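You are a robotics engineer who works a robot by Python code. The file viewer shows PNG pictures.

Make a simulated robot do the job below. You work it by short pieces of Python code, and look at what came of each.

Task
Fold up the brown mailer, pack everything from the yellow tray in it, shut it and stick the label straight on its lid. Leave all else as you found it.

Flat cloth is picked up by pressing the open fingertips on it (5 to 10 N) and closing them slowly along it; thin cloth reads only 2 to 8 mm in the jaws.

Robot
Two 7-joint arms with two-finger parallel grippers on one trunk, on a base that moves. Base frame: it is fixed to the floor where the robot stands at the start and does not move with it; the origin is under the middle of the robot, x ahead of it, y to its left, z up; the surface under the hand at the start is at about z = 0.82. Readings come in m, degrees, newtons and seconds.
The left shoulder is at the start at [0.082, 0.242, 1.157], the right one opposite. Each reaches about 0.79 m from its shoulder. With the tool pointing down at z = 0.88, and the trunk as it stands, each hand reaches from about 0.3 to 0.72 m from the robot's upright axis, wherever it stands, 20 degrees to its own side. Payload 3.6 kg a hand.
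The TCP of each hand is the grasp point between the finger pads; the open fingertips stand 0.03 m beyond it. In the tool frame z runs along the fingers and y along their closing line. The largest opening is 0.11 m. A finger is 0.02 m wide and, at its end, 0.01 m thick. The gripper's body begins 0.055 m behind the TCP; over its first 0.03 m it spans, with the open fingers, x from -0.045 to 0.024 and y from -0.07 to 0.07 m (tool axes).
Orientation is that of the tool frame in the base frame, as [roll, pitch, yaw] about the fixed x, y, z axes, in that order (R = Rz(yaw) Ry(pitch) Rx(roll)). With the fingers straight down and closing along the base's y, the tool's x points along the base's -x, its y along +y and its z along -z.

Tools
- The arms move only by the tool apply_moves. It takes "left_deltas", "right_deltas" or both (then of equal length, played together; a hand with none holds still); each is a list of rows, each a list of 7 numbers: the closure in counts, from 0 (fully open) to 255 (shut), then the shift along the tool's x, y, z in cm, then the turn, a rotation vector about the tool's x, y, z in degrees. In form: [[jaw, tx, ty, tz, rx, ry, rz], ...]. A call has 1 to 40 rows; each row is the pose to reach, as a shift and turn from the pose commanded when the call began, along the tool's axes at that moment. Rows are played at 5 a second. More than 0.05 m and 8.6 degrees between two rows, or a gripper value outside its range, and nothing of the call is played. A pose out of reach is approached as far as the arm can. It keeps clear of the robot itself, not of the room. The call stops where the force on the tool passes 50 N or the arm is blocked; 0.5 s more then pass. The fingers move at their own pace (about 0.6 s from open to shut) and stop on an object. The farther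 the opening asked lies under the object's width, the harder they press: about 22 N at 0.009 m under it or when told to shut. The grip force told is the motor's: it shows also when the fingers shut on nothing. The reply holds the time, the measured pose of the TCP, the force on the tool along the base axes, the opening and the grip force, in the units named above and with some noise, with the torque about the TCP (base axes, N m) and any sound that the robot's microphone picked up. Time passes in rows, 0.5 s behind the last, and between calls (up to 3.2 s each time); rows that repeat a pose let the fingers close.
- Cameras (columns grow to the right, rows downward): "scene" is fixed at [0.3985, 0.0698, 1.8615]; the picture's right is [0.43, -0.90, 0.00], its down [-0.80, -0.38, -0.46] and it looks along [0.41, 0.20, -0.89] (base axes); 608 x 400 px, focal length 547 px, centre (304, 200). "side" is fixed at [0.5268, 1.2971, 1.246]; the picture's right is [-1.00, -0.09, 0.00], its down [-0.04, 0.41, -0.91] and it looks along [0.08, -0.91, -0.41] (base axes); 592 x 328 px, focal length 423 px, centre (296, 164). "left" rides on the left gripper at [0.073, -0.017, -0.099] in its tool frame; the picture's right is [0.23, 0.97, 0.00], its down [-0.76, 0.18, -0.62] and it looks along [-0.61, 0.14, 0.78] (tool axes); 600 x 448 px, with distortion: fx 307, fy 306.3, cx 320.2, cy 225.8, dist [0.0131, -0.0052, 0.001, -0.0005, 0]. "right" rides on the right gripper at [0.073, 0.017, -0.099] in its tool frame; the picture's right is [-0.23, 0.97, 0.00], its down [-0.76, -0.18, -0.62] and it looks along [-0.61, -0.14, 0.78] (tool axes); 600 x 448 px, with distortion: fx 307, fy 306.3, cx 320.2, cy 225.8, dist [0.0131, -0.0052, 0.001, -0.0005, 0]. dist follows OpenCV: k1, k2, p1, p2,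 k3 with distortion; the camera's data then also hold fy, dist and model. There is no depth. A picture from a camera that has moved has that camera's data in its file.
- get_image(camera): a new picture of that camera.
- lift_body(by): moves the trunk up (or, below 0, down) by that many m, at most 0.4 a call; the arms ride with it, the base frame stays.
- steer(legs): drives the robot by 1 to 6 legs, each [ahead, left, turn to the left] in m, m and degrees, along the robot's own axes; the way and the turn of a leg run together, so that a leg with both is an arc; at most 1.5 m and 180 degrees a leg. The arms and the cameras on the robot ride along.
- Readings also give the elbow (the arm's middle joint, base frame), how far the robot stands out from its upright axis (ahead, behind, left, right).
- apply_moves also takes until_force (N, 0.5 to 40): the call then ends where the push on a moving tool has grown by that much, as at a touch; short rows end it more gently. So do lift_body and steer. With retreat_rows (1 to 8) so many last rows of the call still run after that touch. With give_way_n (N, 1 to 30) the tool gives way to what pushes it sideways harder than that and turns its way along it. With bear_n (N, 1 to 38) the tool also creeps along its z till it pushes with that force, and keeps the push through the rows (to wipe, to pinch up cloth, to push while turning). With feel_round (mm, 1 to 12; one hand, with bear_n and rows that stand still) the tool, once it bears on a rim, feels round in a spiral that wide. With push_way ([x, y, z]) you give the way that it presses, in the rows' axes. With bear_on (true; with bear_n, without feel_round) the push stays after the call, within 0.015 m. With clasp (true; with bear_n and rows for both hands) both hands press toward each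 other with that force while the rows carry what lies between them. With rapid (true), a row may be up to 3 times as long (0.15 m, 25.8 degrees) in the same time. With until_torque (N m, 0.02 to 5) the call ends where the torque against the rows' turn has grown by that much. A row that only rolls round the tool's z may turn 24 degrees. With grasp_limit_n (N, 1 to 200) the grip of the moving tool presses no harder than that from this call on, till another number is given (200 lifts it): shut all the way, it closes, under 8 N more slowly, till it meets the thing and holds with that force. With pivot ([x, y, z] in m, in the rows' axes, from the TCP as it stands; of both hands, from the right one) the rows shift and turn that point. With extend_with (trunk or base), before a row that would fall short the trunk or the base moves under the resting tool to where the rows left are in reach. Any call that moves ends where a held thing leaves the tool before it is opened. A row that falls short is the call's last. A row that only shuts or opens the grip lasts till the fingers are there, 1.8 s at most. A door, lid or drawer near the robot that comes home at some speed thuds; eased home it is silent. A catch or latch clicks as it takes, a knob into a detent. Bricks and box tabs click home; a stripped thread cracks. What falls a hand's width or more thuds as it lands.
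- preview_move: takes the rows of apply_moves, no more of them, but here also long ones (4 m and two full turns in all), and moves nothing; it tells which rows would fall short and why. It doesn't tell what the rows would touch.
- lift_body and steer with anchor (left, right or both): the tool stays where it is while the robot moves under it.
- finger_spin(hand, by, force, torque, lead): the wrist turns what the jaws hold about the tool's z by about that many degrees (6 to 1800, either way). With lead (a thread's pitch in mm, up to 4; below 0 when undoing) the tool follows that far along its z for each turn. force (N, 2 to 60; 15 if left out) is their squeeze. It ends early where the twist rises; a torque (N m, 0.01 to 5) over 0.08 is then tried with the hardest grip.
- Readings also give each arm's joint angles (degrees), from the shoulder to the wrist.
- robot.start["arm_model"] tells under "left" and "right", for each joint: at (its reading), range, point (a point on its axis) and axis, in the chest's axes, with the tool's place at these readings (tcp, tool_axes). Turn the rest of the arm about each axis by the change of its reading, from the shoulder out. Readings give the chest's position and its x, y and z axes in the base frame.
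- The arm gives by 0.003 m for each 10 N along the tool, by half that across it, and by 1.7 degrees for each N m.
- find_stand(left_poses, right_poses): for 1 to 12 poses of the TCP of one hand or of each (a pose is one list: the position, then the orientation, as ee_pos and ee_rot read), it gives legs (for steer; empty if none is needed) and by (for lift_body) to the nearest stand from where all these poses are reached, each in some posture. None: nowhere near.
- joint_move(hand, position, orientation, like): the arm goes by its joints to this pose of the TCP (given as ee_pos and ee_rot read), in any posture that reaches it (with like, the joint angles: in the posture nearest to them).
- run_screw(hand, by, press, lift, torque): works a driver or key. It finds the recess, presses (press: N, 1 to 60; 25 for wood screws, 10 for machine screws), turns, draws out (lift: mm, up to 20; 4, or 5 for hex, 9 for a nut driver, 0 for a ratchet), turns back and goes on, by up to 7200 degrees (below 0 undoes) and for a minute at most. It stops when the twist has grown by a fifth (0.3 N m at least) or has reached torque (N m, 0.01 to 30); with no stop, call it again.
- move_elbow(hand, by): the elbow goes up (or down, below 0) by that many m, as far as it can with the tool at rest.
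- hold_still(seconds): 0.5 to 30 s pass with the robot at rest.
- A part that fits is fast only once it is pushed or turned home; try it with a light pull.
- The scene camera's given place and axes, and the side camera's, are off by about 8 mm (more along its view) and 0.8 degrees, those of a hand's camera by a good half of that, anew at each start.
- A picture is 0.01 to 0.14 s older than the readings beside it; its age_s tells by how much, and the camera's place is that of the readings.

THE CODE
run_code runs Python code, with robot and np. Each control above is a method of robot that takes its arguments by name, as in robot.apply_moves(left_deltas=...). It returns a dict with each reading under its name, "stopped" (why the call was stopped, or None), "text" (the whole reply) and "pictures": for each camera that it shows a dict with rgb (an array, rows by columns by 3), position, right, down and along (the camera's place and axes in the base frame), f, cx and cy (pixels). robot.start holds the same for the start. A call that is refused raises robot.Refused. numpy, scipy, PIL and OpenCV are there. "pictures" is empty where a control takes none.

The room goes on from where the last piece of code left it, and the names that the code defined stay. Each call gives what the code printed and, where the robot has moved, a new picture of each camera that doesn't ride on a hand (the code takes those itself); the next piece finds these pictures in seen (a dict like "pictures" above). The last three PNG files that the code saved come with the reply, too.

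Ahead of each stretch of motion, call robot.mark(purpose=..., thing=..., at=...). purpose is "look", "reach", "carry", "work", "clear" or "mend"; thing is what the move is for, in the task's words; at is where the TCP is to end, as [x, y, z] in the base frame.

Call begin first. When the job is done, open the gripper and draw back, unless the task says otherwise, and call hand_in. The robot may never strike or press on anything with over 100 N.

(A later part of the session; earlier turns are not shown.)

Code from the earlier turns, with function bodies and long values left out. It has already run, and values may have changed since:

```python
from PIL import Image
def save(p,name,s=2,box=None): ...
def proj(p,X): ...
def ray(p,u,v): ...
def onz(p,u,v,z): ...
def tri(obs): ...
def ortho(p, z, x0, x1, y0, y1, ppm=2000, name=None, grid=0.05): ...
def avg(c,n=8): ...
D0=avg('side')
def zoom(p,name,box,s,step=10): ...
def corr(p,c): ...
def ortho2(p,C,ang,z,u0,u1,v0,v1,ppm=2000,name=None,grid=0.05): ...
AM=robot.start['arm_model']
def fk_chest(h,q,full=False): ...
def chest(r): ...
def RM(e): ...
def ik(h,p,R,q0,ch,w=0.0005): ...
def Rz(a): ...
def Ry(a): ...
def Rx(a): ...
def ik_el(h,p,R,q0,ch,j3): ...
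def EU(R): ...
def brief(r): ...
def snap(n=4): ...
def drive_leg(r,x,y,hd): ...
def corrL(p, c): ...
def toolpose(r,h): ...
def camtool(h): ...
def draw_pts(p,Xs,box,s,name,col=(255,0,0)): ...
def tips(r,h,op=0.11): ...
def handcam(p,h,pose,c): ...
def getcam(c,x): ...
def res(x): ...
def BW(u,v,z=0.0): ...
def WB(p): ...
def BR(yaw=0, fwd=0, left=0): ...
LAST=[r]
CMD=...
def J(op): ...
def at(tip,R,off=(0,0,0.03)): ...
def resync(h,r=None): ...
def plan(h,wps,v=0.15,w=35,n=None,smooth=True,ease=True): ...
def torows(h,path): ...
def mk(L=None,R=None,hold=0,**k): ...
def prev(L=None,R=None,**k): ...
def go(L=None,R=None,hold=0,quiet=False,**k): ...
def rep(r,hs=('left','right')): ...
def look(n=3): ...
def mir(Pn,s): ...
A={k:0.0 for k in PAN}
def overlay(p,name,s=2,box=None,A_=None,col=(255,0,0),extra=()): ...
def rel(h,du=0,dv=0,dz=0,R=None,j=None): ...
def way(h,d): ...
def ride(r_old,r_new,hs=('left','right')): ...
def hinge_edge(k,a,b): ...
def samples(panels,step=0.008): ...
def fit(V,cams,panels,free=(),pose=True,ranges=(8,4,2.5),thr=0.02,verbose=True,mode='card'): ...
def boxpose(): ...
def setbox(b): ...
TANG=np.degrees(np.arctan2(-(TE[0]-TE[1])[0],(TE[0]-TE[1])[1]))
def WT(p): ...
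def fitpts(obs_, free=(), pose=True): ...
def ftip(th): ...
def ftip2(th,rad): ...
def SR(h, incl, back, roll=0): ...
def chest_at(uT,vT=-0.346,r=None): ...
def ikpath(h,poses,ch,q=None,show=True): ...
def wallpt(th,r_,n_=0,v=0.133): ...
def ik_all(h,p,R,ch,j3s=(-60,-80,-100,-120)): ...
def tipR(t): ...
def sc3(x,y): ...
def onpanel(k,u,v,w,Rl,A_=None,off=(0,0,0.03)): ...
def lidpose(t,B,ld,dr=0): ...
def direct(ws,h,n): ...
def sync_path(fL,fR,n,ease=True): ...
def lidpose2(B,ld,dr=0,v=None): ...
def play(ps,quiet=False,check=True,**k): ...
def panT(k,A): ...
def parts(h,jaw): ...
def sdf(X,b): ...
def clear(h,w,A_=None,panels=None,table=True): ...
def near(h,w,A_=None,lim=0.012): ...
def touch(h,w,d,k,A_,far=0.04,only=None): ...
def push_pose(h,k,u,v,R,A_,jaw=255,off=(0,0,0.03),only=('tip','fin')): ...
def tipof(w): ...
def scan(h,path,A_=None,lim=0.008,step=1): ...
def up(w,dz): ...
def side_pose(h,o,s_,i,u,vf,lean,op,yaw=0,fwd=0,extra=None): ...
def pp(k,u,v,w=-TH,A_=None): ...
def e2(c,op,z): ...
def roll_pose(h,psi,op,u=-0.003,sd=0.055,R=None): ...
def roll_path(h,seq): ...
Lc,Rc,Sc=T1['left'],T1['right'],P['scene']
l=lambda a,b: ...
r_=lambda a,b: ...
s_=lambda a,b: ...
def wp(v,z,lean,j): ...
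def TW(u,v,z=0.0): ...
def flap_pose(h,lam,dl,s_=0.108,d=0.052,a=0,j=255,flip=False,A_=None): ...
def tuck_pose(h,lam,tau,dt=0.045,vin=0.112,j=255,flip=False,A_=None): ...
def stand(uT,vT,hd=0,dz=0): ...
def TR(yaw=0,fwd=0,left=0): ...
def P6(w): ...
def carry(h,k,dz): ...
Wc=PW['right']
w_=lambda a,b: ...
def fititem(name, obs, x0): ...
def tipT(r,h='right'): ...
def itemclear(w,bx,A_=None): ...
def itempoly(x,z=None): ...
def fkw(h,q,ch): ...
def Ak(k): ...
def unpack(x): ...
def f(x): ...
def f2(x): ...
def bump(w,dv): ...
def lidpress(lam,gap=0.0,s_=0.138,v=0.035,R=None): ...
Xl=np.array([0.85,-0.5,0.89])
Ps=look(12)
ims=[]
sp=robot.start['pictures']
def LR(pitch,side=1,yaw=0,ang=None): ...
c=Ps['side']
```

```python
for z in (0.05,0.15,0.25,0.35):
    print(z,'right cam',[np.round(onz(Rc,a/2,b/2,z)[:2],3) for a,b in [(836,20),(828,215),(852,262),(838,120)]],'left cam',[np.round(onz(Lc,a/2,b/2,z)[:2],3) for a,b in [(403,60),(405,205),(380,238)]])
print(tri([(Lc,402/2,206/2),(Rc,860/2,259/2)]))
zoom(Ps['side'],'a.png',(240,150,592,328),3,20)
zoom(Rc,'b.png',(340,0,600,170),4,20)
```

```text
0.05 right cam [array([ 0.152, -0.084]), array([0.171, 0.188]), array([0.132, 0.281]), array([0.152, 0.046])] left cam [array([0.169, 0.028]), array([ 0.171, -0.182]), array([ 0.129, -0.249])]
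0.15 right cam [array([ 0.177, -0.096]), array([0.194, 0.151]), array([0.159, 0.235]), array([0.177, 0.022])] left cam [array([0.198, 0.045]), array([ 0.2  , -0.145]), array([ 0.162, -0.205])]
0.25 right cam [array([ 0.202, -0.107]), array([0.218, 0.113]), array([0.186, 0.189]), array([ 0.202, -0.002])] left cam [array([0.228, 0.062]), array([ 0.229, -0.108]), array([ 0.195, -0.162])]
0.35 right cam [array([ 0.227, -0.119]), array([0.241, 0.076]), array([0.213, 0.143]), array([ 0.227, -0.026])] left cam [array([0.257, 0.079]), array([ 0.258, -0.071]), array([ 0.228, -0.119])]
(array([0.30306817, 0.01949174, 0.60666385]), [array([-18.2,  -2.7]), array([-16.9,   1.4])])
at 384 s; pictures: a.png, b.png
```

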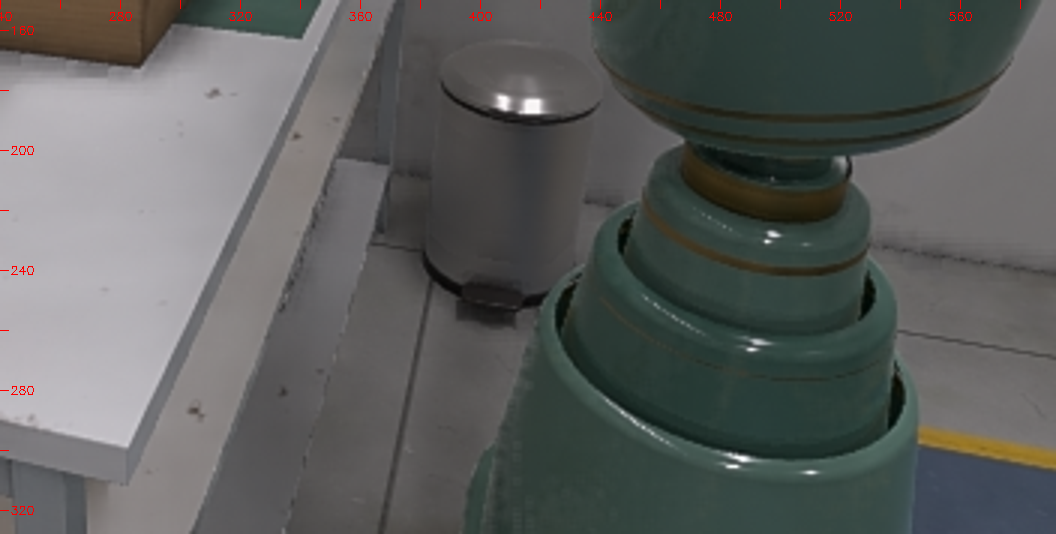

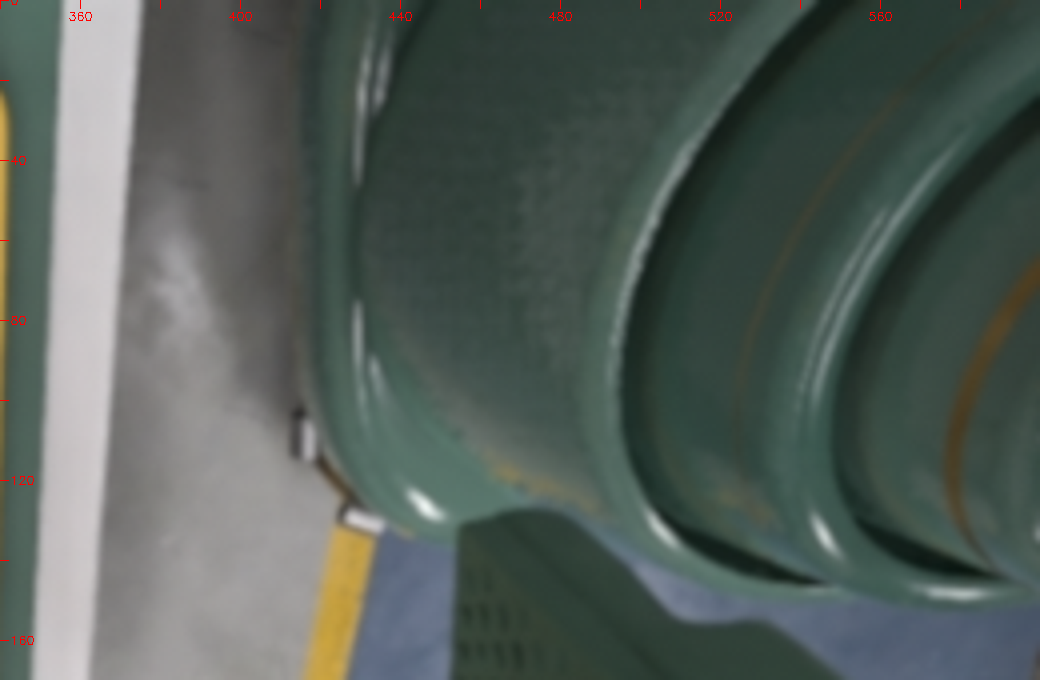

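```python
def ik_list(h,p,R,ch,j3s=(-50,-70,-90)):
    rg=np.array(AM[h]['range']); out=[]
    for j3 in j3s:
        seen_=[]
        for w in [(0,40,-100),(100,40,-50),(170,40,-20),(-100,40,100),(0,-40,-140),(100,-40,100),(-100,-40,-50)]:
            q,e=ik_el(h,p,R,np.array([65,20,j3,60,*w],float),ch,j3)
            if e<0.05 and q[3]>0 and not any(np.abs(q-s_).max()<3 for s_ in seen_):
                seen_.append(q); ok=np.all((q>rg[:,0])&(q<rg[:,1])); print('    ',np.round(q),'OK' if ok else '-')
for vT in (-0.72,-0.80,-0.88):
    for pit in (12,):
        R_=LR(pit,1); print(vT,pit); ik_list('right',at(TW(0.497,-1.203,0.073),R_),R_,stand(-0.295,vT))
```

```text
-0.72 12
     [ 65.  36. -50.  31. -20.  13. 162.] OK
     [ 65.  36. -50.  31. 167. -13. -12.] -
     [ 70.  38. -70.  31.  22.  13. 136.] OK
     [  70.   38.  -70.   31. -152.  -13.  -37.] OK
     [ 76.  39. -90.  31.  53.  17. 120.] OK
     [  76.   39.  -90.   31. -119.  -17.  -52.] OK
-0.8 12
     [ 59.  36. -50.  51. 165.   7. -20.] -
     [ 59.  36. -50.  51. -12.  -8. 164.] OK
     [  67.   40.  -70.   51.  -41.  -12. -149.] OK
     [ 67.  40. -70.  51. 133.  12.  25.] OK
     [  76.   41.  -90.   51.  -46.  -18. -126.] OK
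     [ 76.  41. -90.  51. 125.  18.  45.] OK
-0.88 12
     [ 57.  32. -50.  60. 157.  21. -22.] OK
     [ 57.  32. -50.  60. -12. -21. 169.] OK
     [  66.   36.  -70.   60.  -19.  -25. -166.] OK
     [ 66.  36. -70.  60. 148.  25.   2.] OK
     [  76.   37.  -90.   60.  -21.  -30. -146.] OK
     [ 76.  37. -90.  60. 143.  30.  19.] OK
at 384 s; pictures: none, as the robot has not moved
```

```python
A.update(lid=91.3,tuck=87)
ch=chest(LAST[0]); qs=np.array(LAST[0]['right_joint angles'])
for vT in (-0.92,-0.95):
    R_=LR(12,-1); print(vT); ik_list('right',at(TW(0.497,-1.203,0.073),R_),R_,stand(-0.30,vT),j3s=(-70,-90))
Rh=LR(22,-1); tgR=(at(TW(0.30,-0.845,0.15),Rh),Rh)
qb,e=ik_el('right',*tgR,np.array([70,30,-80,80,0,-50,20.]),ch,-80); print(np.round(qb),e)
for t in np.linspace(0,1,11):
    w=(*fkw('right',qs+(qb-qs)*t,ch),J(0.006)); print('  ',np.round(WT(w[0]+w[1]@[0,0,.03]),3),near('right',w,lim=0.06)[:90])
```

```text
-0.92
     [ 66.  32. -70.  60. -17. -30.  12.] OK
     [ 66.  32. -70.  60. 148.  30. 177.] -
     [  76.   33.  -90.   60.  146.   34. -167.] OK
     [ 76.  33. -90.  60. -16. -34.  31.] OK
-0.95
     [ 66.  29. -70.  61. -15. -33.  11.] OK
     [ 66.  29. -70.  61. 148.  33. 174.] -
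     [  76.   30.  -90.   61.  148.   38. -170.] OK
     [ 76.  30. -90.  61. -13. -38.  29.] OK
[ 76.  57. -80. 110.  25. -64.   7.] 1.372178200720761e-13
   [ 0.127 -0.713  0.118] tip+/oR:34 tip+/sR:34 tip-/oR:36 tip-/sR:36 tip+/eFR:39 tip+/iR:40 tip-/F:40 tip-/eFR:41 t
   [ 0.161 -0.706  0.123] tip+/sR:33 tip+/oR:33 tip-/sR:35 tip-/oR:35 tip+/eFR:37 tip+/iR:38 tip-/iR:40 tip-/eFR:40 
   [ 0.193 -0.704  0.13 ] tip+/oR:36 tip+/sR:36 tip-/sR:40 tip-/oR:40 tip+/iR:41 tip-/iR:44 tip+/lid:45 tip+/dR:45 t
   [ 0.224 -0.708  0.136] tip+/oR:43 tip+/sR:43 tip+/iR:47 tip-/oR:48 tip-/sR:48 tip+/dR:51 tip+/lid:51 tip+/eBR:51 
   [ 0.251 -0.717  0.141] tip+/oR:52 tip+/sR:52 tip+/iR:57 tip-/sR:57 tip-/oR:57 tip+/eBR:58 tip+/dR:60 tip+/lid:60
   [ 0.274 -0.731  0.145] 
   [ 0.291 -0.749  0.147] 
   [ 0.303 -0.771  0.148] 
   [ 0.308 -0.794  0.148] 
   [ 0.307 -0.819  0.148] 
   [ 0.3   -0.845  0.15 ]
at 384 s; pictures: none, as the robot has not moved
```

```python
wl=[rel('left',0,0,0.02),(at(BW(-0.05,0.06,0.17),BR(0,12,0)),BR(0,12,0),255)]
robot.mark(purpose='clear',thing='lid of the mailer',at=list(wl[-1][0]))
r=go(L=wl)
robot.mark(purpose='reach',thing='label',at=list(TW(0.468,-1.203,0.079)))
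r=robot.joint_move(hand='right',position=[float(a) for a in tgR[0]],orientation=[float(a) for a in EU(tgR[1])],like=[float(a) for a in qb])
LAST[0]=r; CMD['right'][0]=tgR[0].copy(); CMD['right'][1]=tgR[1]; rep(r)
PL=look(5); overlay(PL['left'],'a.png',2); save(PL['side'],'b.png',7,(200,60,350,180)); save(PL['right'],'c.png',2)
```

```text
t 385.9 stopped: None
  left tip(uvz) [-0.0496  0.0596  0.1701] err mm [ 0.5 -0.2  0.2] deg 0.3 F [-0.   0.1 -0.1] T [ 0.02 -0.01 -0.01] op 0.0 g 17.6 q [ 124.   25. -112.  104.  122.  -85.   99.]
  right tip(uvz) [-0.0744 -0.1759  0.1141] err mm [ 0.4  0.1 -0.6] deg 0.3 F [ 0.9  0.4 -0.3] T [ 0.01 -0.01  0.01] op 0.0061 g 0.0 q [  57.   55.  -70.   87.  -33.   71. -116.]
  > left joints allow a turn about the tool's z of: [310.0, -100.0]
t 389.1 stopped: None
  left tip(uvz) [-0.0495  0.0596  0.1698] err mm [ 0.6 -0.3 -0.1] deg 0.3 F [1.  0.6 0.5] T [ 0.02 -0.02  0.06] op 0.0 g 16.7 q [ 124.   25. -112.  104.  122.  -85.   99.]
  right tip(uvz) [ 0.0975 -0.3062  0.1471] err mm [-0.3  0.9 -0.2] deg 0.4 F [0.4 0.3 1.3] T [-0.    0.01 -0.01] op 0.0061 g 0.1 q [ 75.  57. -79. 111.  25. -64.   7.]
at 389 s; pictures: scene, side, a.png, b.png, c.png
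```

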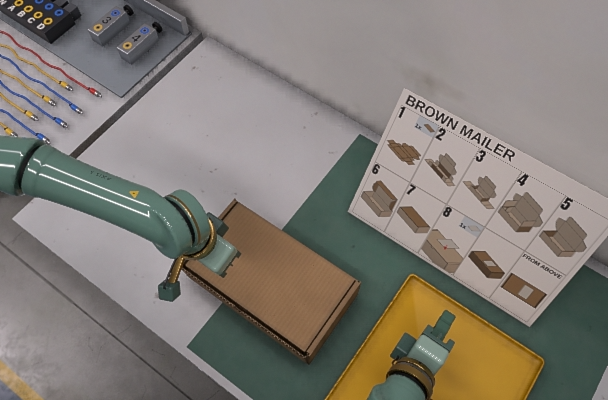

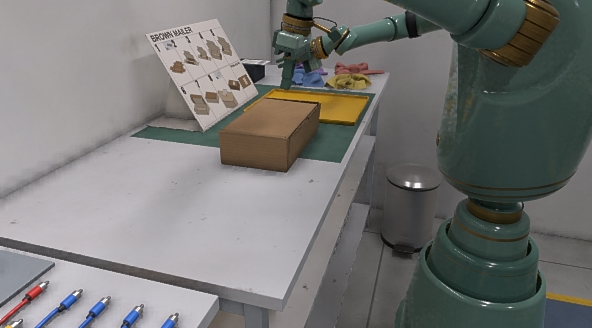

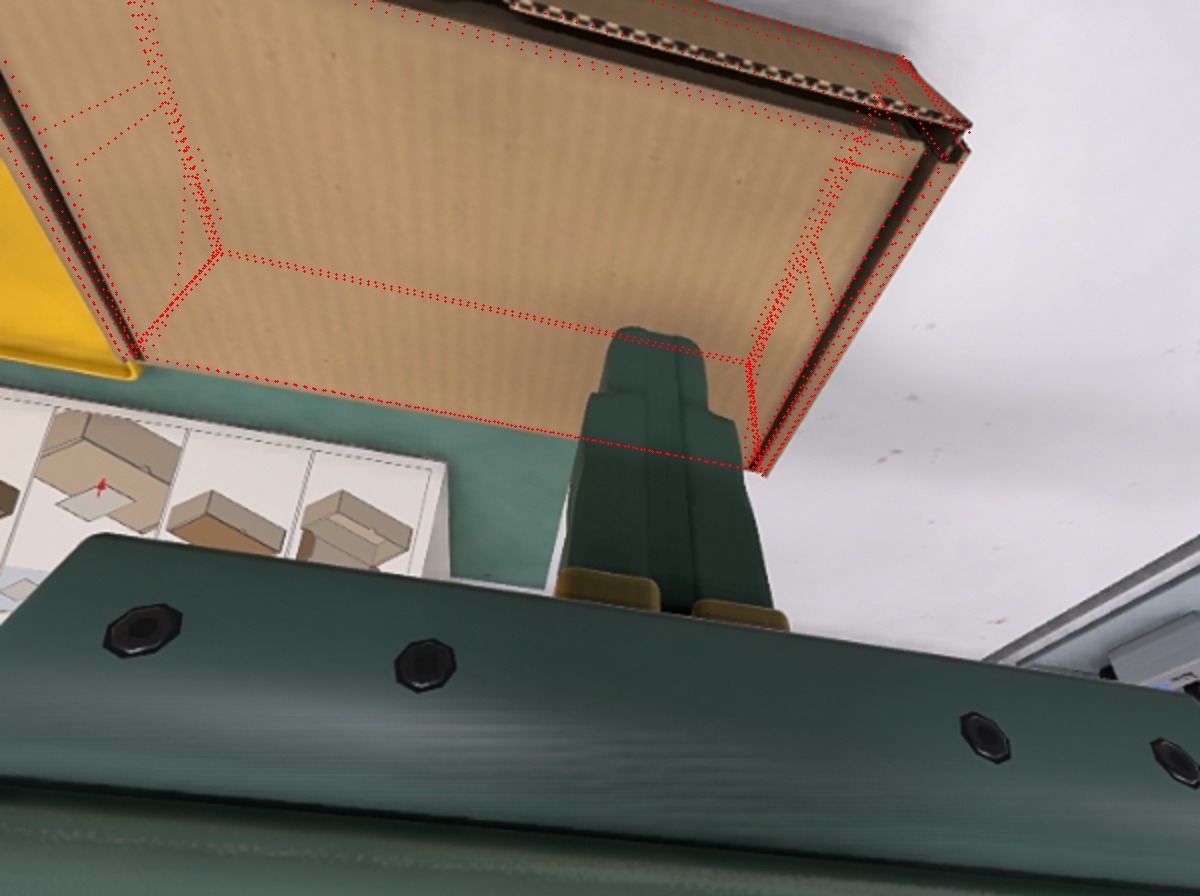

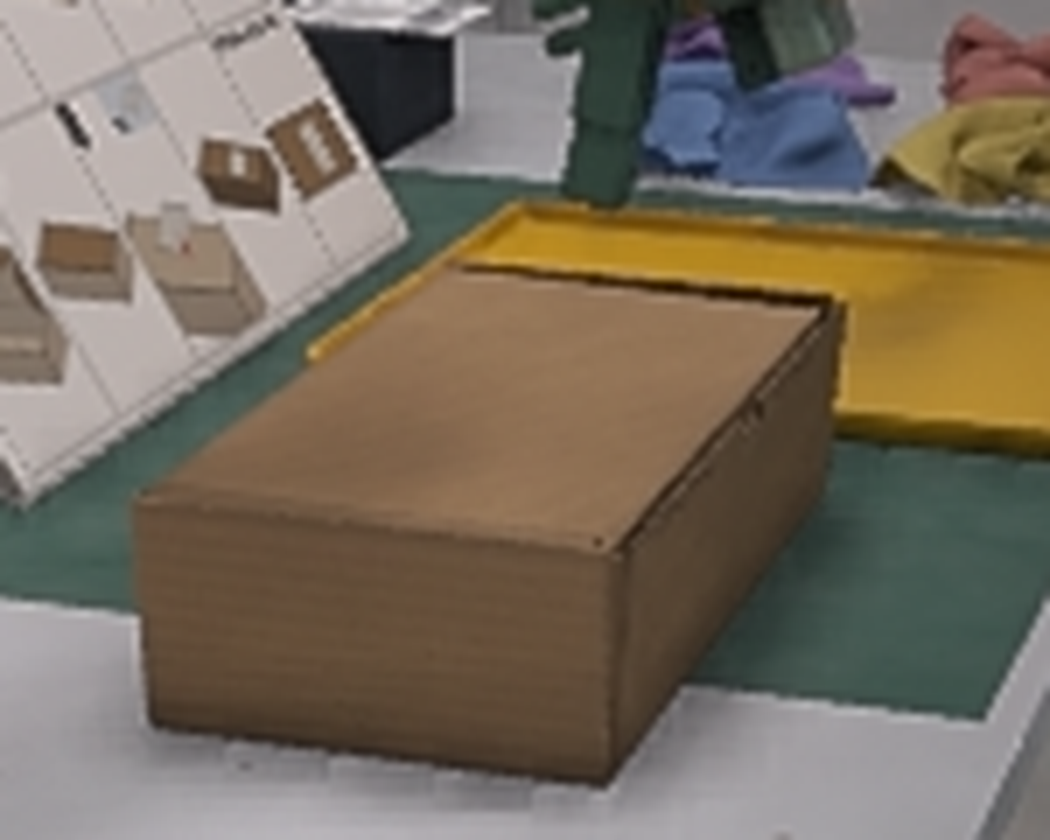

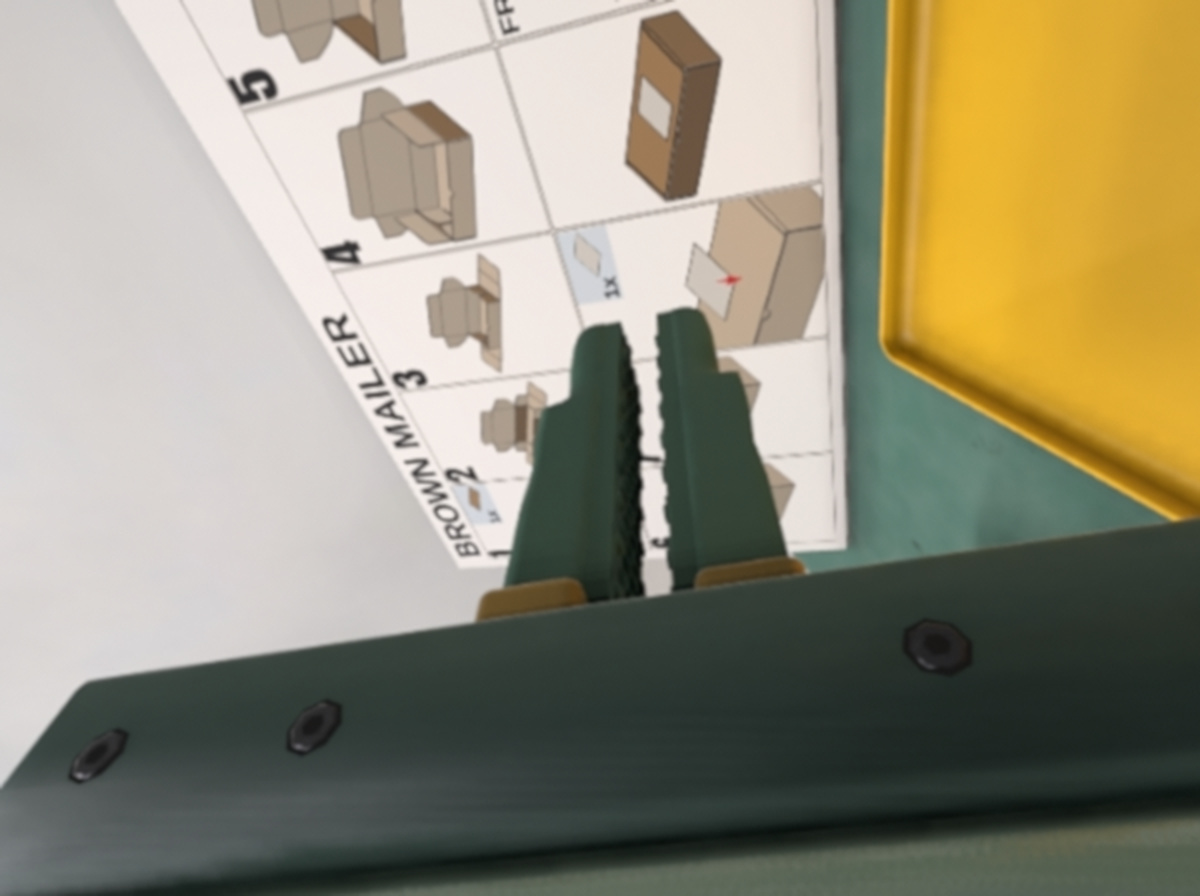

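```python
def drive_to(uT,vT,hd=None):
    r=LAST[0]; x0,y0,h0=r['robot x, y, heading']; cp,cR=chest(r)
    ax_true=cp*[1,1,0]-Rz(h0)@[0.0605,0,0]; goal=TW(uT,vT)*[1,1,0]
    leg=drive_leg(r,x0+goal[0]-ax_true[0],y0+goal[1]-ax_true[1],h0 if hd is None else hd); print('from',np.round(WT(ax_true)[:2],3),'leg',np.round(leg,3))
    rel_={h:(toolpose(r,h)[1].T@(CMD[h][0]-toolpose(r,h)[0]),toolpose(r,h)[1].T@CMD[h][1]) for h in ['left','right']}
    r2=robot.steer(legs=[leg]); LAST[0]=r2
    for h in rel_:
        p,R=toolpose(r2,h); CMD[h][0]=p+R@rel_[h][0]; CMD[h][1]=R@rel_[h][1]
    rep(r2); print('chest T',np.round(WT(chest(r2)[0]),3)); return r2
robot.mark(purpose='reach',thing='label',at=list(TW(0.468,-1.203,0.079)))
r=drive_to(-0.302,-0.93)
PH=look(8); save(PH['right'],'c.png',2); save(PH['left'],'a.png',2); print(tipT(r),WT(PH['right']['position']))
```

```text
from [-0.357 -0.571] leg [ 0.054 -0.359  0.   ]
t 391.8 stopped: None
  left tip(uvz) [ 0.0062 -0.3032  0.1695] err mm [ 0.6 -0.3 -0.1] deg 0.3 F [ 0.1 -0.3 -0.6] T [ 0.   -0.02 -0.02] op 0.0 g 16.8 q [ 124.   25. -112.  104.  122.  -85.   99.]
  right tip(uvz) [ 0.1524 -0.6711  0.1475] err mm [-0.3  0.9 -0.2] deg 0.4 F [0.9 0.1 0.5] T [0.01 0.01 0.02] op 0.0061 g 0.1 q [ 75.  57. -79. 111.  25. -64.   7.]
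chest T [-0.244 -0.935  0.344]
[ 0.3529 -1.2092  0.1501] [ 0.23617499 -1.27628959  0.18412385]
at 392 s; pictures: scene, side, c.png, a.png
```

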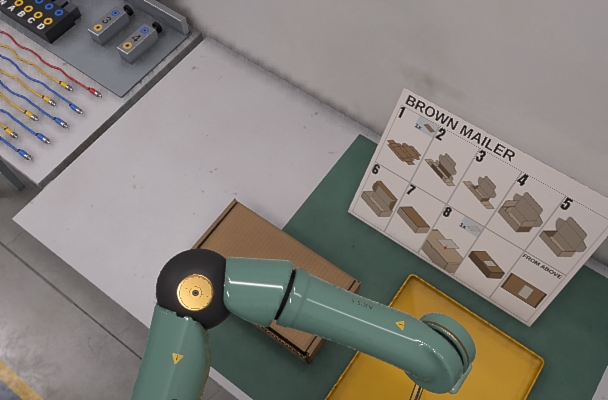

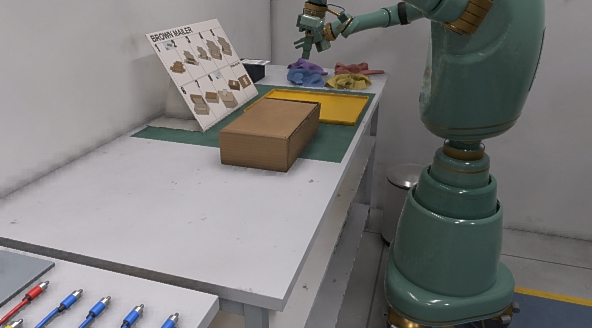

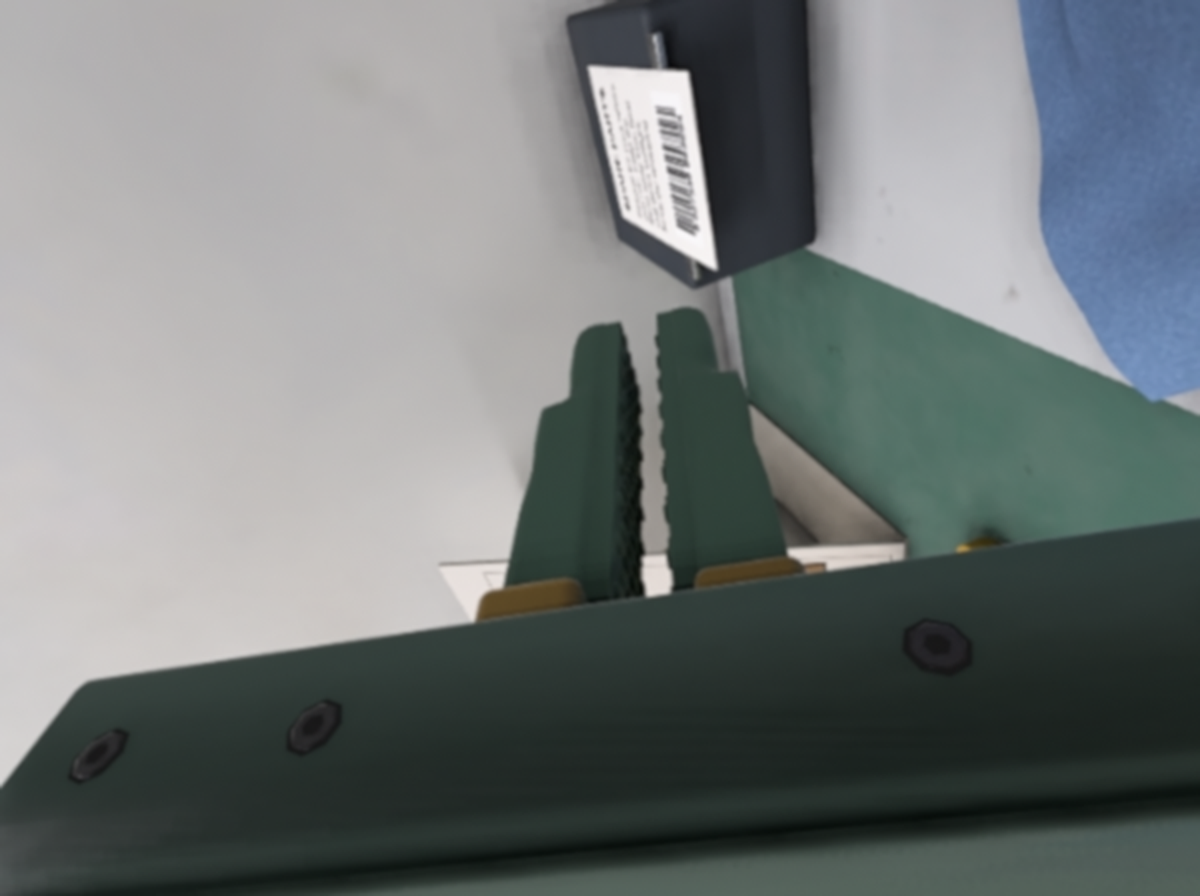

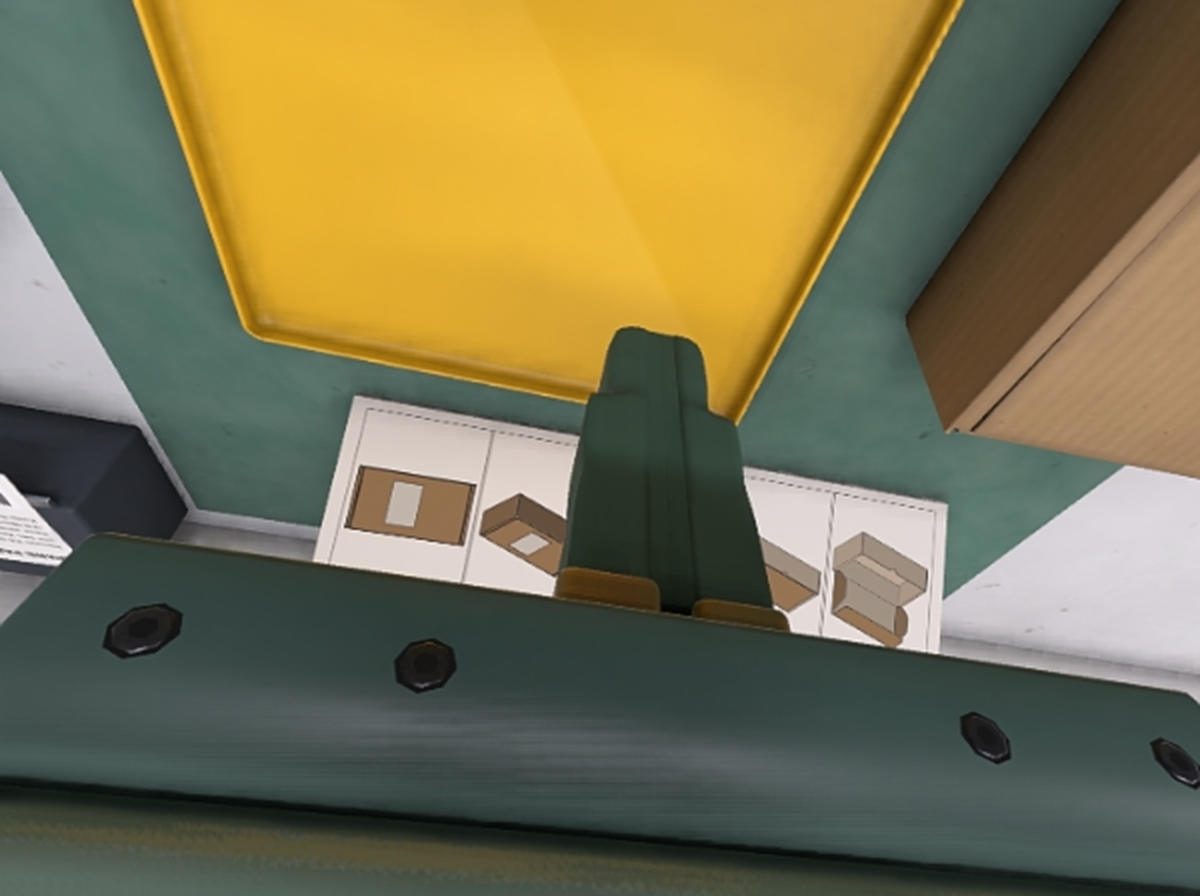

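```python
zoom(PH['right'],'a.png',(275,0,415,150),7); zoom(PH['left'],'b.png',(0,190,110,300),8)
ortho2(PH['right'],TW(0,0),TANG,0.8205+0.073,0.44,0.64,-1.29,-1.12,5000,'c.png',grid=0.02)
```

```text
at 392 s; pictures: a.png, b.png, c.png
```

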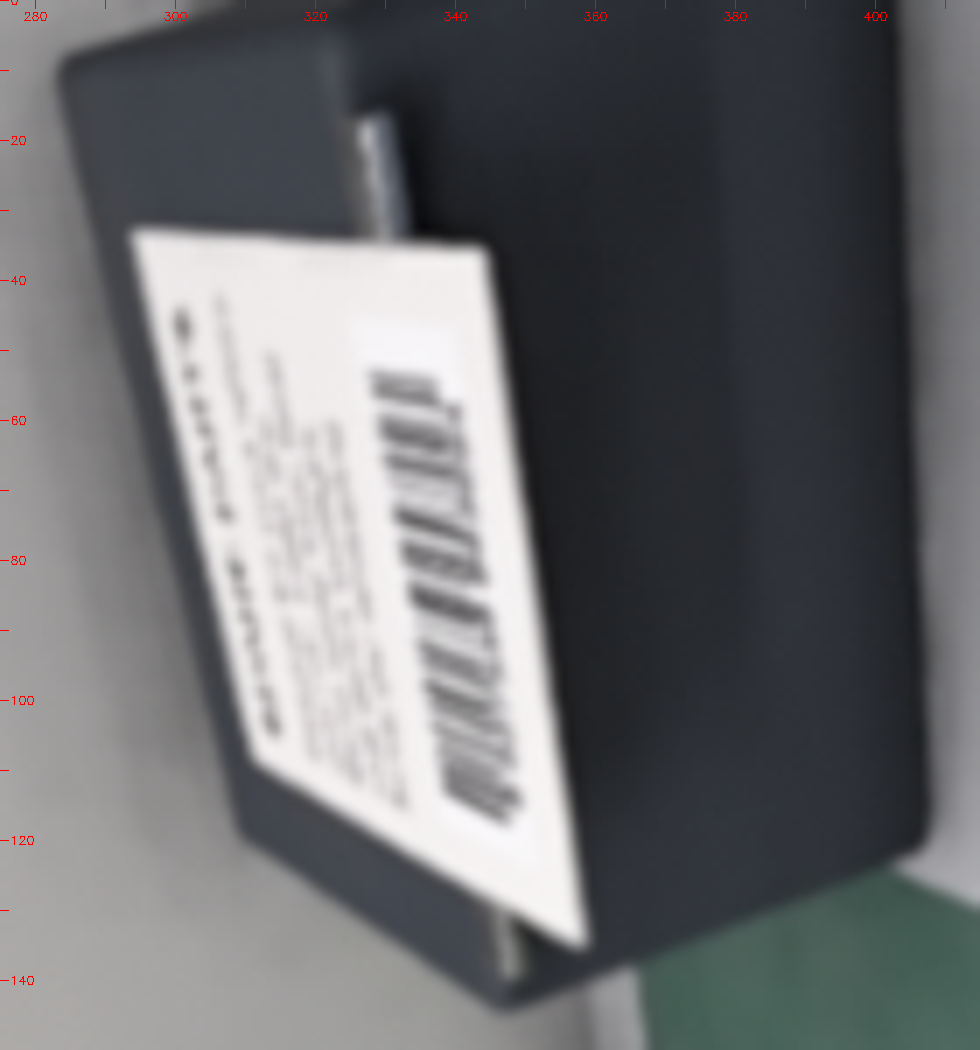

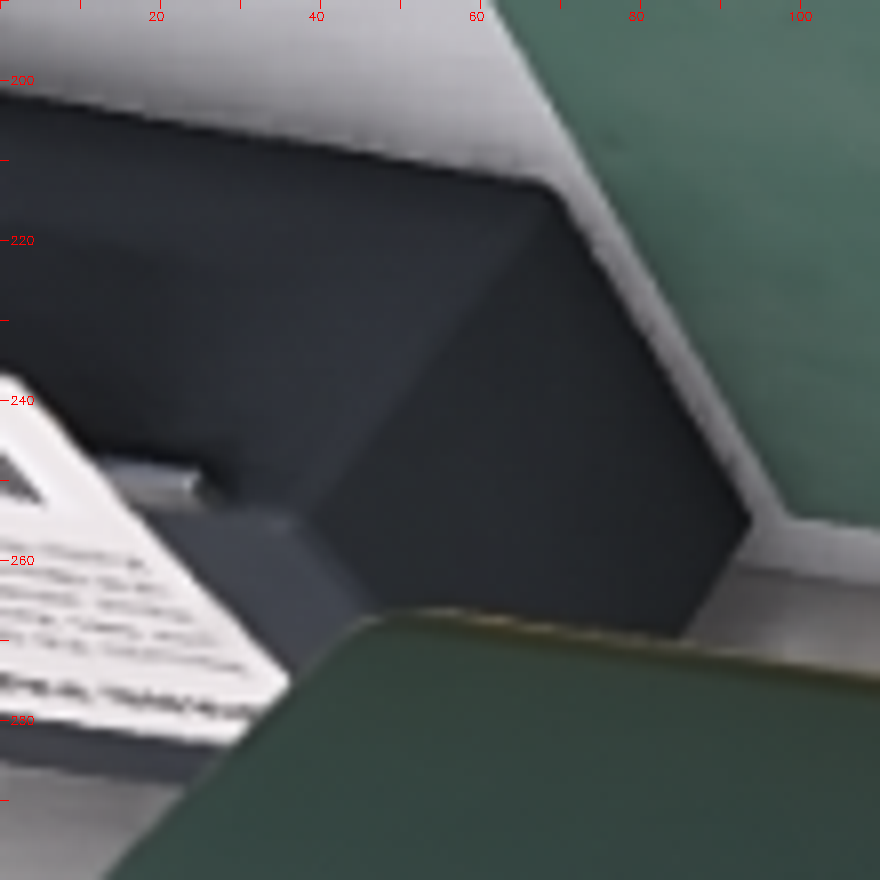

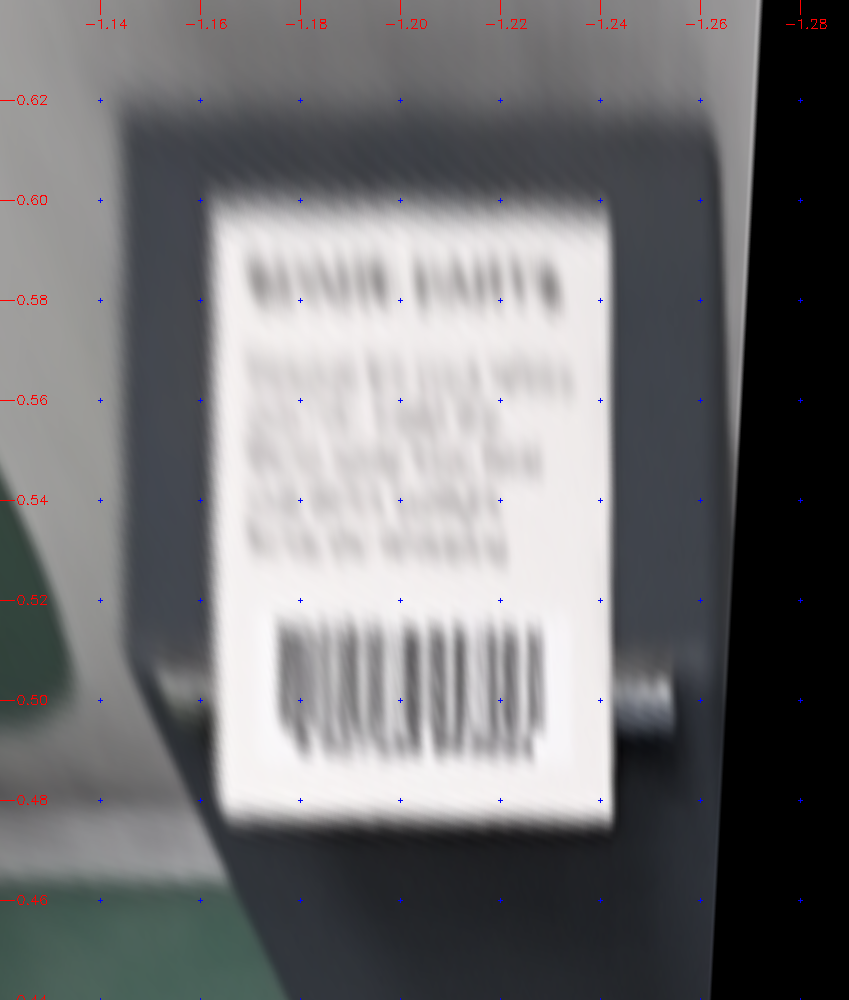

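```python
cr,cl,cs=PH['right'],PH['left'],Ps['side']
for k,o in {'label FL':[(cr,359,135.8),(cl,1.8,236.8)],'label FL 3':[(cr,359,135.8),(cl,1.8,236.8),(cs,262.7,65.2)],'label FR':[(cr,344.5,35.2),(cs,270,61.3)],'bar L top':[(cr,347.3,139.5),(cl,24,251.5)],'block FL bottom':[(cr,407.5,121),(cl,69.3,213),(cs,254.5,83)],'block FL top':[(cr,347.5,143.5),(cl,38,255)]}.items():
    X_,e=tri(o); print(k,np.round(WT(X_),4),e)
for z in (0.070,0.072,0.074):
    print(z,[np.round(WT(onz(cr,*px,0.8205+z))[:2],4) for px in [(359,135.8),(344.5,35.2),(293.7,32.8),(310.5,108.8)]],'left',[np.round(WT(onz(cl,*px,0.8205+z))[:2],4) for px in [(1.8,236.8),(36.5,275),(0,279),(28,283)]])
zoom(PL['side'],'a.png',(275,50,390,100),9)
for px in [(300,68),(312,71),(305,58.5),(345,74)]: print(px,[np.round(WT(PL['side']['position']+ray(PL['side'],*px)*d),3) for d in (1.75,1.85,1.95)])
```

```text
label FL [ 0.4725 -1.1658  0.0738] [array([ 1.1, -0.1]), array([-0.4,  0.8])]
label FL 3 [ 0.4761 -1.1655  0.0723] [array([ 0.7, -1.5]), array([2.6, 1.6]), array([ 0.5, -0.1])]
label FR [ 0.4755 -1.2427  0.0729] [array([-0.,  0.]), array([-0.,  0.])]
bar L top [ 0.4989 -1.1543  0.0743] [array([ 1. , -0.1]), array([-0.4,  0.8])]
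block FL bottom [ 0.508  -1.1451  0.0007] [array([ 0.5, -0.3]), array([0.2, 1.2]), array([0.2, 0.2])]
block FL top [ 0.5093 -1.1454  0.0706] [array([ 0.9, -0.1]), array([-0.3,  0.7])]
0.07 [array([ 0.483 , -1.1611]), array([ 0.4817, -1.2418]), array([ 0.6061, -1.2412]), array([ 0.6113, -1.1587])] left [array([ 0.4773, -1.1702]), array([ 0.5668, -1.1713]), array([ 0.5962, -1.231 ]), array([ 0.5971, -1.1953])]
0.072 [array([ 0.4786, -1.1631]), array([ 0.4774, -1.2424]), array([ 0.5996, -1.2418]), array([ 0.6047, -1.1608])] left [array([ 0.4738, -1.1672]), array([ 0.5625, -1.1683]), array([ 0.5915, -1.2274]), array([ 0.5925, -1.1921])]
0.074 [array([ 0.4743, -1.1652]), array([ 0.4731, -1.243 ]), array([ 0.5931, -1.2424]), array([ 0.5981, -1.1628])] left [array([ 0.4703, -1.1642]), array([ 0.5581, -1.1653]), array([ 0.5869, -1.2238]), array([ 0.5879, -1.1888])]
(300, 68) [array([ 0.331, -1.2  ,  0.063]), array([ 0.359, -1.294,  0.042]), array([ 0.387, -1.387,  0.021])]
(312, 71) [array([ 0.284, -1.211,  0.051]), array([ 0.309, -1.305,  0.03 ]), array([ 0.334, -1.399,  0.008])]
(305, 58.5) [array([ 0.314, -1.212,  0.099]), array([ 0.341, -1.307,  0.08 ]), array([ 0.368, -1.402,  0.062])]
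(345, 74) [array([ 0.154, -1.238,  0.042]), array([ 0.171, -1.334,  0.02 ]), array([ 0.189, -1.43 , -0.002])]
at 392 s; pictures: a.png
```

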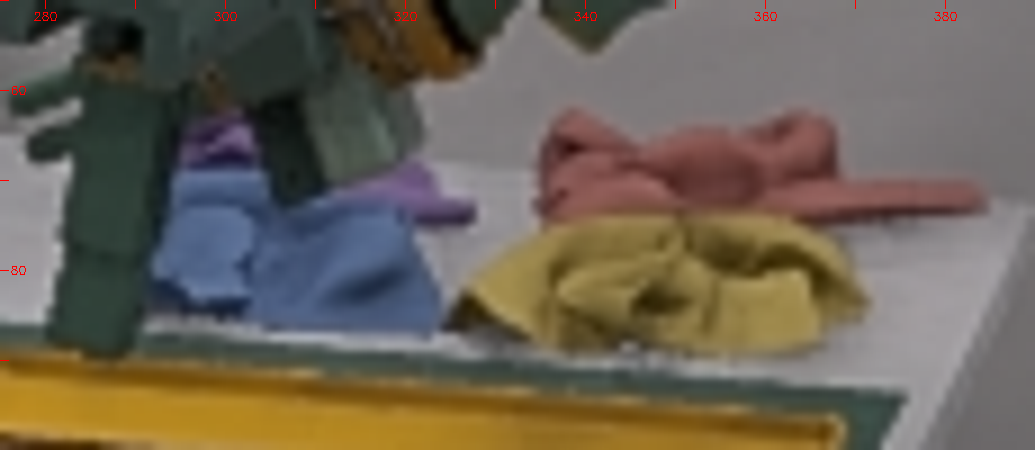

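```python
LAB=dict(u0=0.474,v=-1.2037,z=0.0735,L=0.12,W=0.079,ang=0.0)
Rg=LR(17,-1,LAB['ang'])
def labgrip(phi=0,back=0,j=255,pit=17):
    R_=LR(pit,-1,LAB['ang']); rad=LAB['L']-0.009
    return (at(TW(LAB['u0']+LAB['L']-rad*np.cos(np.radians(phi)),LAB['v'],LAB['z']+rad*np.sin(np.radians(phi))),R_,(0,0,0.021+back)),R_,j)
pre=labgrip(0,0.028,J(0.024))
def lowest(w):
    out={}
    for n,b in parts('right',w[2]).items():
        Cn=np.array([[x,y,z] for x in b[0] for y in b[1] for z in b[2]]); T_=np.array([WT(c) for c in Cn@w[1].T+w[0]]); i=T_[:,2].argmin(); out[n]=np.round(T_[i],3).tolist()
    return out
print({k:v for k,v in lowest(labgrip(0,0,J(0.024))).items() if k in('body','cam','wrist','box','flange')})
print([np.round(WT(onz(cr,a/2,b/2,0.8205))[:2],3) for a,b in [(1020,0),(1040,150),(1045,240),(1100,350),(1150,400)]])
wr=[labgrip(0,0.065,J(0.022)),pre]
robot.mark(purpose='reach',thing='label',at=list(labgrip()[0]))
r=go(R=wr,v=0.10); print(tipT(r))
PG=look(8); save(PG['right'],'c.png',2); zoom(PG['right'],'a.png',(270,20,400,230),5)
```

```text
{'body': [0.392, -1.18, 0.04], 'box': [0.404, -1.159, 0.077], 'flange': [0.346, -1.174, 0.084], 'wrist': [0.306, -1.159, 0.08], 'cam': [0.363, -1.27, 0.074]}
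[array([ 0.402, -1.244]), array([ 0.387, -1.204]), array([ 0.38 , -1.177]), array([ 0.353, -1.146]), array([ 0.335, -1.137])]
t 394.5 stopped: None
  left tip(uvz) [ 0.0066 -0.3034  0.1686] err mm [ 1.1 -0.5 -1. ] deg 0.4 F [ 0.4  0.1 -0.4] T [-0.02  0.01  0.02] op 0.0 g 17.5 q [ 124.   25. -112.  104.  122.  -85.   99.]
  right tip(uvz) [ 0.2636 -0.6631  0.0768] err mm [-0.7  1.9  0.4] deg 0.1 F [ 0.1 -0.8 -0.6] T [-0.01 -0.02  0.  ] op 0.0231 g 0.0 q [ 72.  38. -80.  73.   2. -40.  10.]
  > right joints allow a turn about the tool's z of: [310.0, -240.0]
[ 0.4641 -1.2018  0.0794]
at 395 s; pictures: scene, side, c.png, a.png
```

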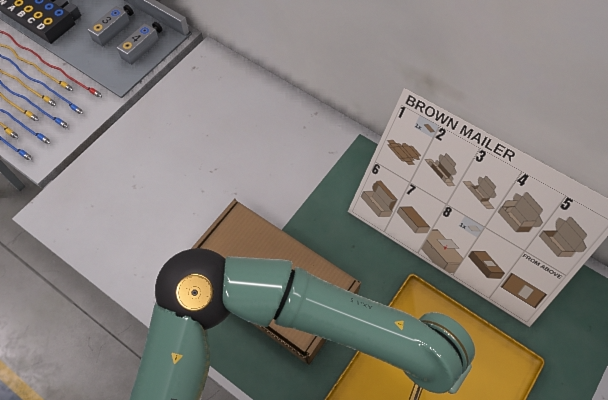

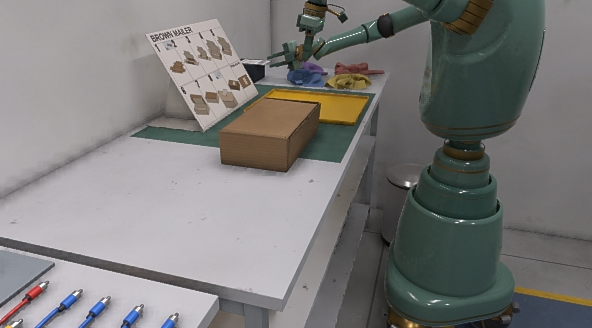

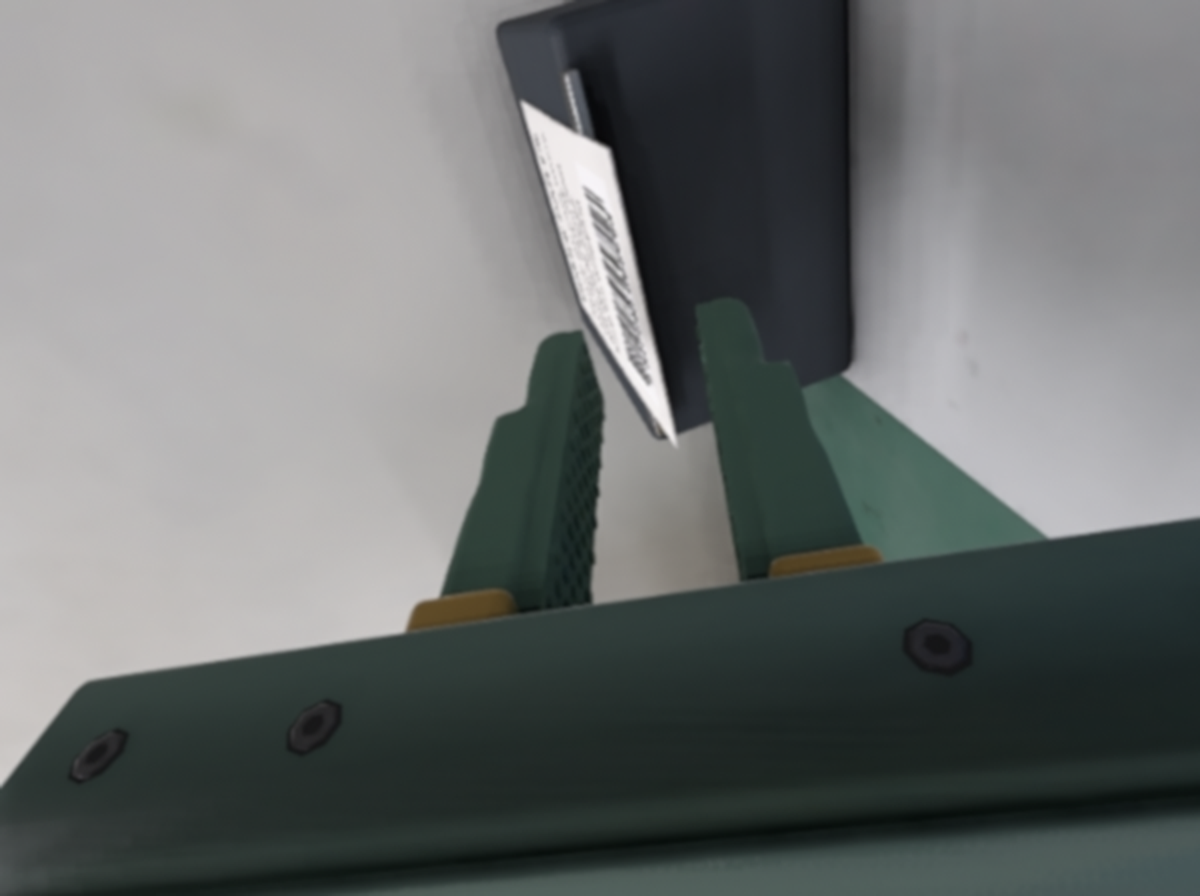

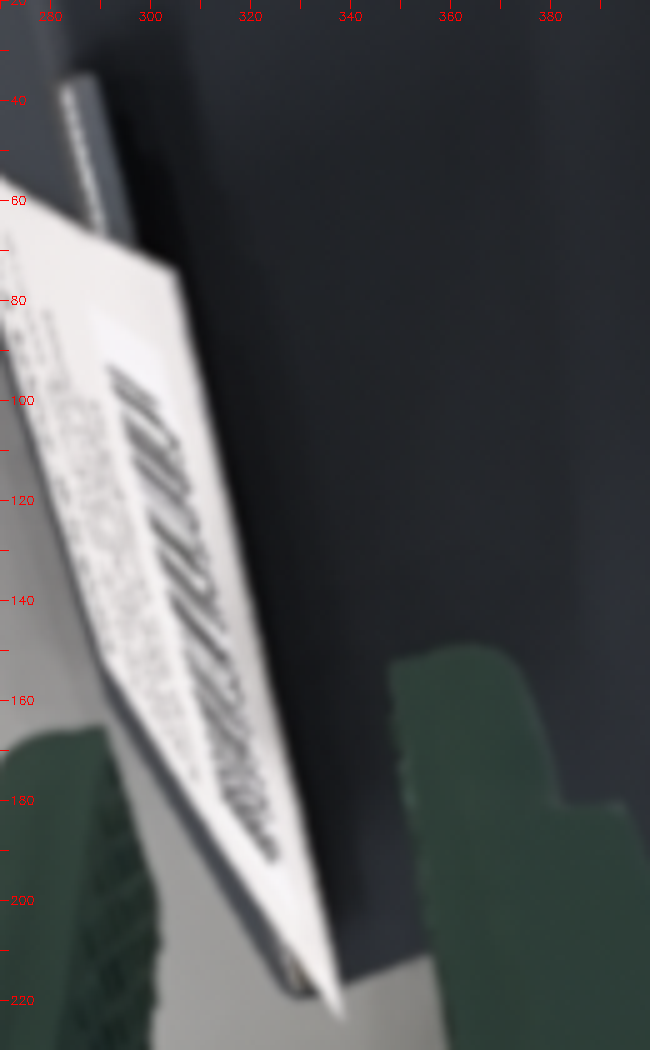

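```python
cg=PG['right']
LC={}
for k,o in {'FL':[(cr,359,135.8),(cg,339.3,225),(cl,1.8,236.8)],'FR':[(cr,344.5,35.2),(cg,305.3,74)],'BR':[(cr,293.7,32.8),(cg,260.5,49.8)],'BL':[(cr,310.5,108.8),(cg,290.5,153)],'bar R front top':[(cr,327,16.5),(cg,283,37)]}.items():
    X_,e=tri(o); LC[k]=WT(X_); print(k,np.round(WT(X_),4),e)
```

```text
FL [ 0.4725 -1.1659  0.0745] [array([ 0.4, -0. ]), array([2.2, 0. ]), array([-0.9,  1.2])]
FR [ 0.4698 -1.2435  0.0755] [array([0., 0.]), array([-0., -0.])]
BR [ 0.5852 -1.2428  0.0764] [array([0.1, 0.4]), array([-0.2, -0.5])]
BL [ 0.585  -1.1666  0.0777] [array([0.3, 0.3]), array([-0.4, -0.4])]
bar R front top [ 0.4949 -1.2549  0.0757] [array([0.2, 0.6]), array([-0.3, -1. ])]
at 395 s; pictures: none, as the robot has not moved
```

```python
LAB.update(u0=0.471,v=-1.2055,z=0.075,L=0.117)
path=[labgrip(0,0.02,J(0.022)),labgrip(0,0.011,J(0.018)),labgrip(0,0.004,J(0.014)),labgrip(0,0,J(0.0105)),labgrip(0.5,0,J(0.0065)),labgrip(1.5,0,J(0.0058)),labgrip(3,0,J(0.0052))]
robot.mark(purpose='reach',thing='label',at=list(labgrip()[0]))
r=play({'right':path},until_force=5); print(tipT(r))
PG2=look(5); save(PG2['right'],'c.png',2); zoom(PG2['right'],'a.png',(240,20,400,280),4); zoom(PG2['left'],'b.png',(0,190,110,300),8)
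```

```text
t 396.9 stopped: None
  left tip(uvz) [ 0.0066 -0.3034  0.1686] err mm [ 1.1 -0.5 -1. ] deg 0.4 F [-0.1  0.6  0. ] T [0.02 0.01 0.01] op 0.0 g 17.3 q [ 124.   25. -112.  104.  122.  -85.   99.]
  right tip(uvz) [ 0.2883 -0.6647  0.0745] err mm [ 0.   2.  -0.9] deg 0.5 F [-0.3 -0.3  0.4] T [0.04 0.03 0.03] op 0.0045 g 0.3 q [ 73.  33. -80.  64.   0. -34.   9.]
  > right joints allow a turn about the tool's z of: [320.0, -240.0]
[ 0.4888 -1.2035  0.0771]
at 397 s; pictures: scene, side, c.png, a.png, b.png
```

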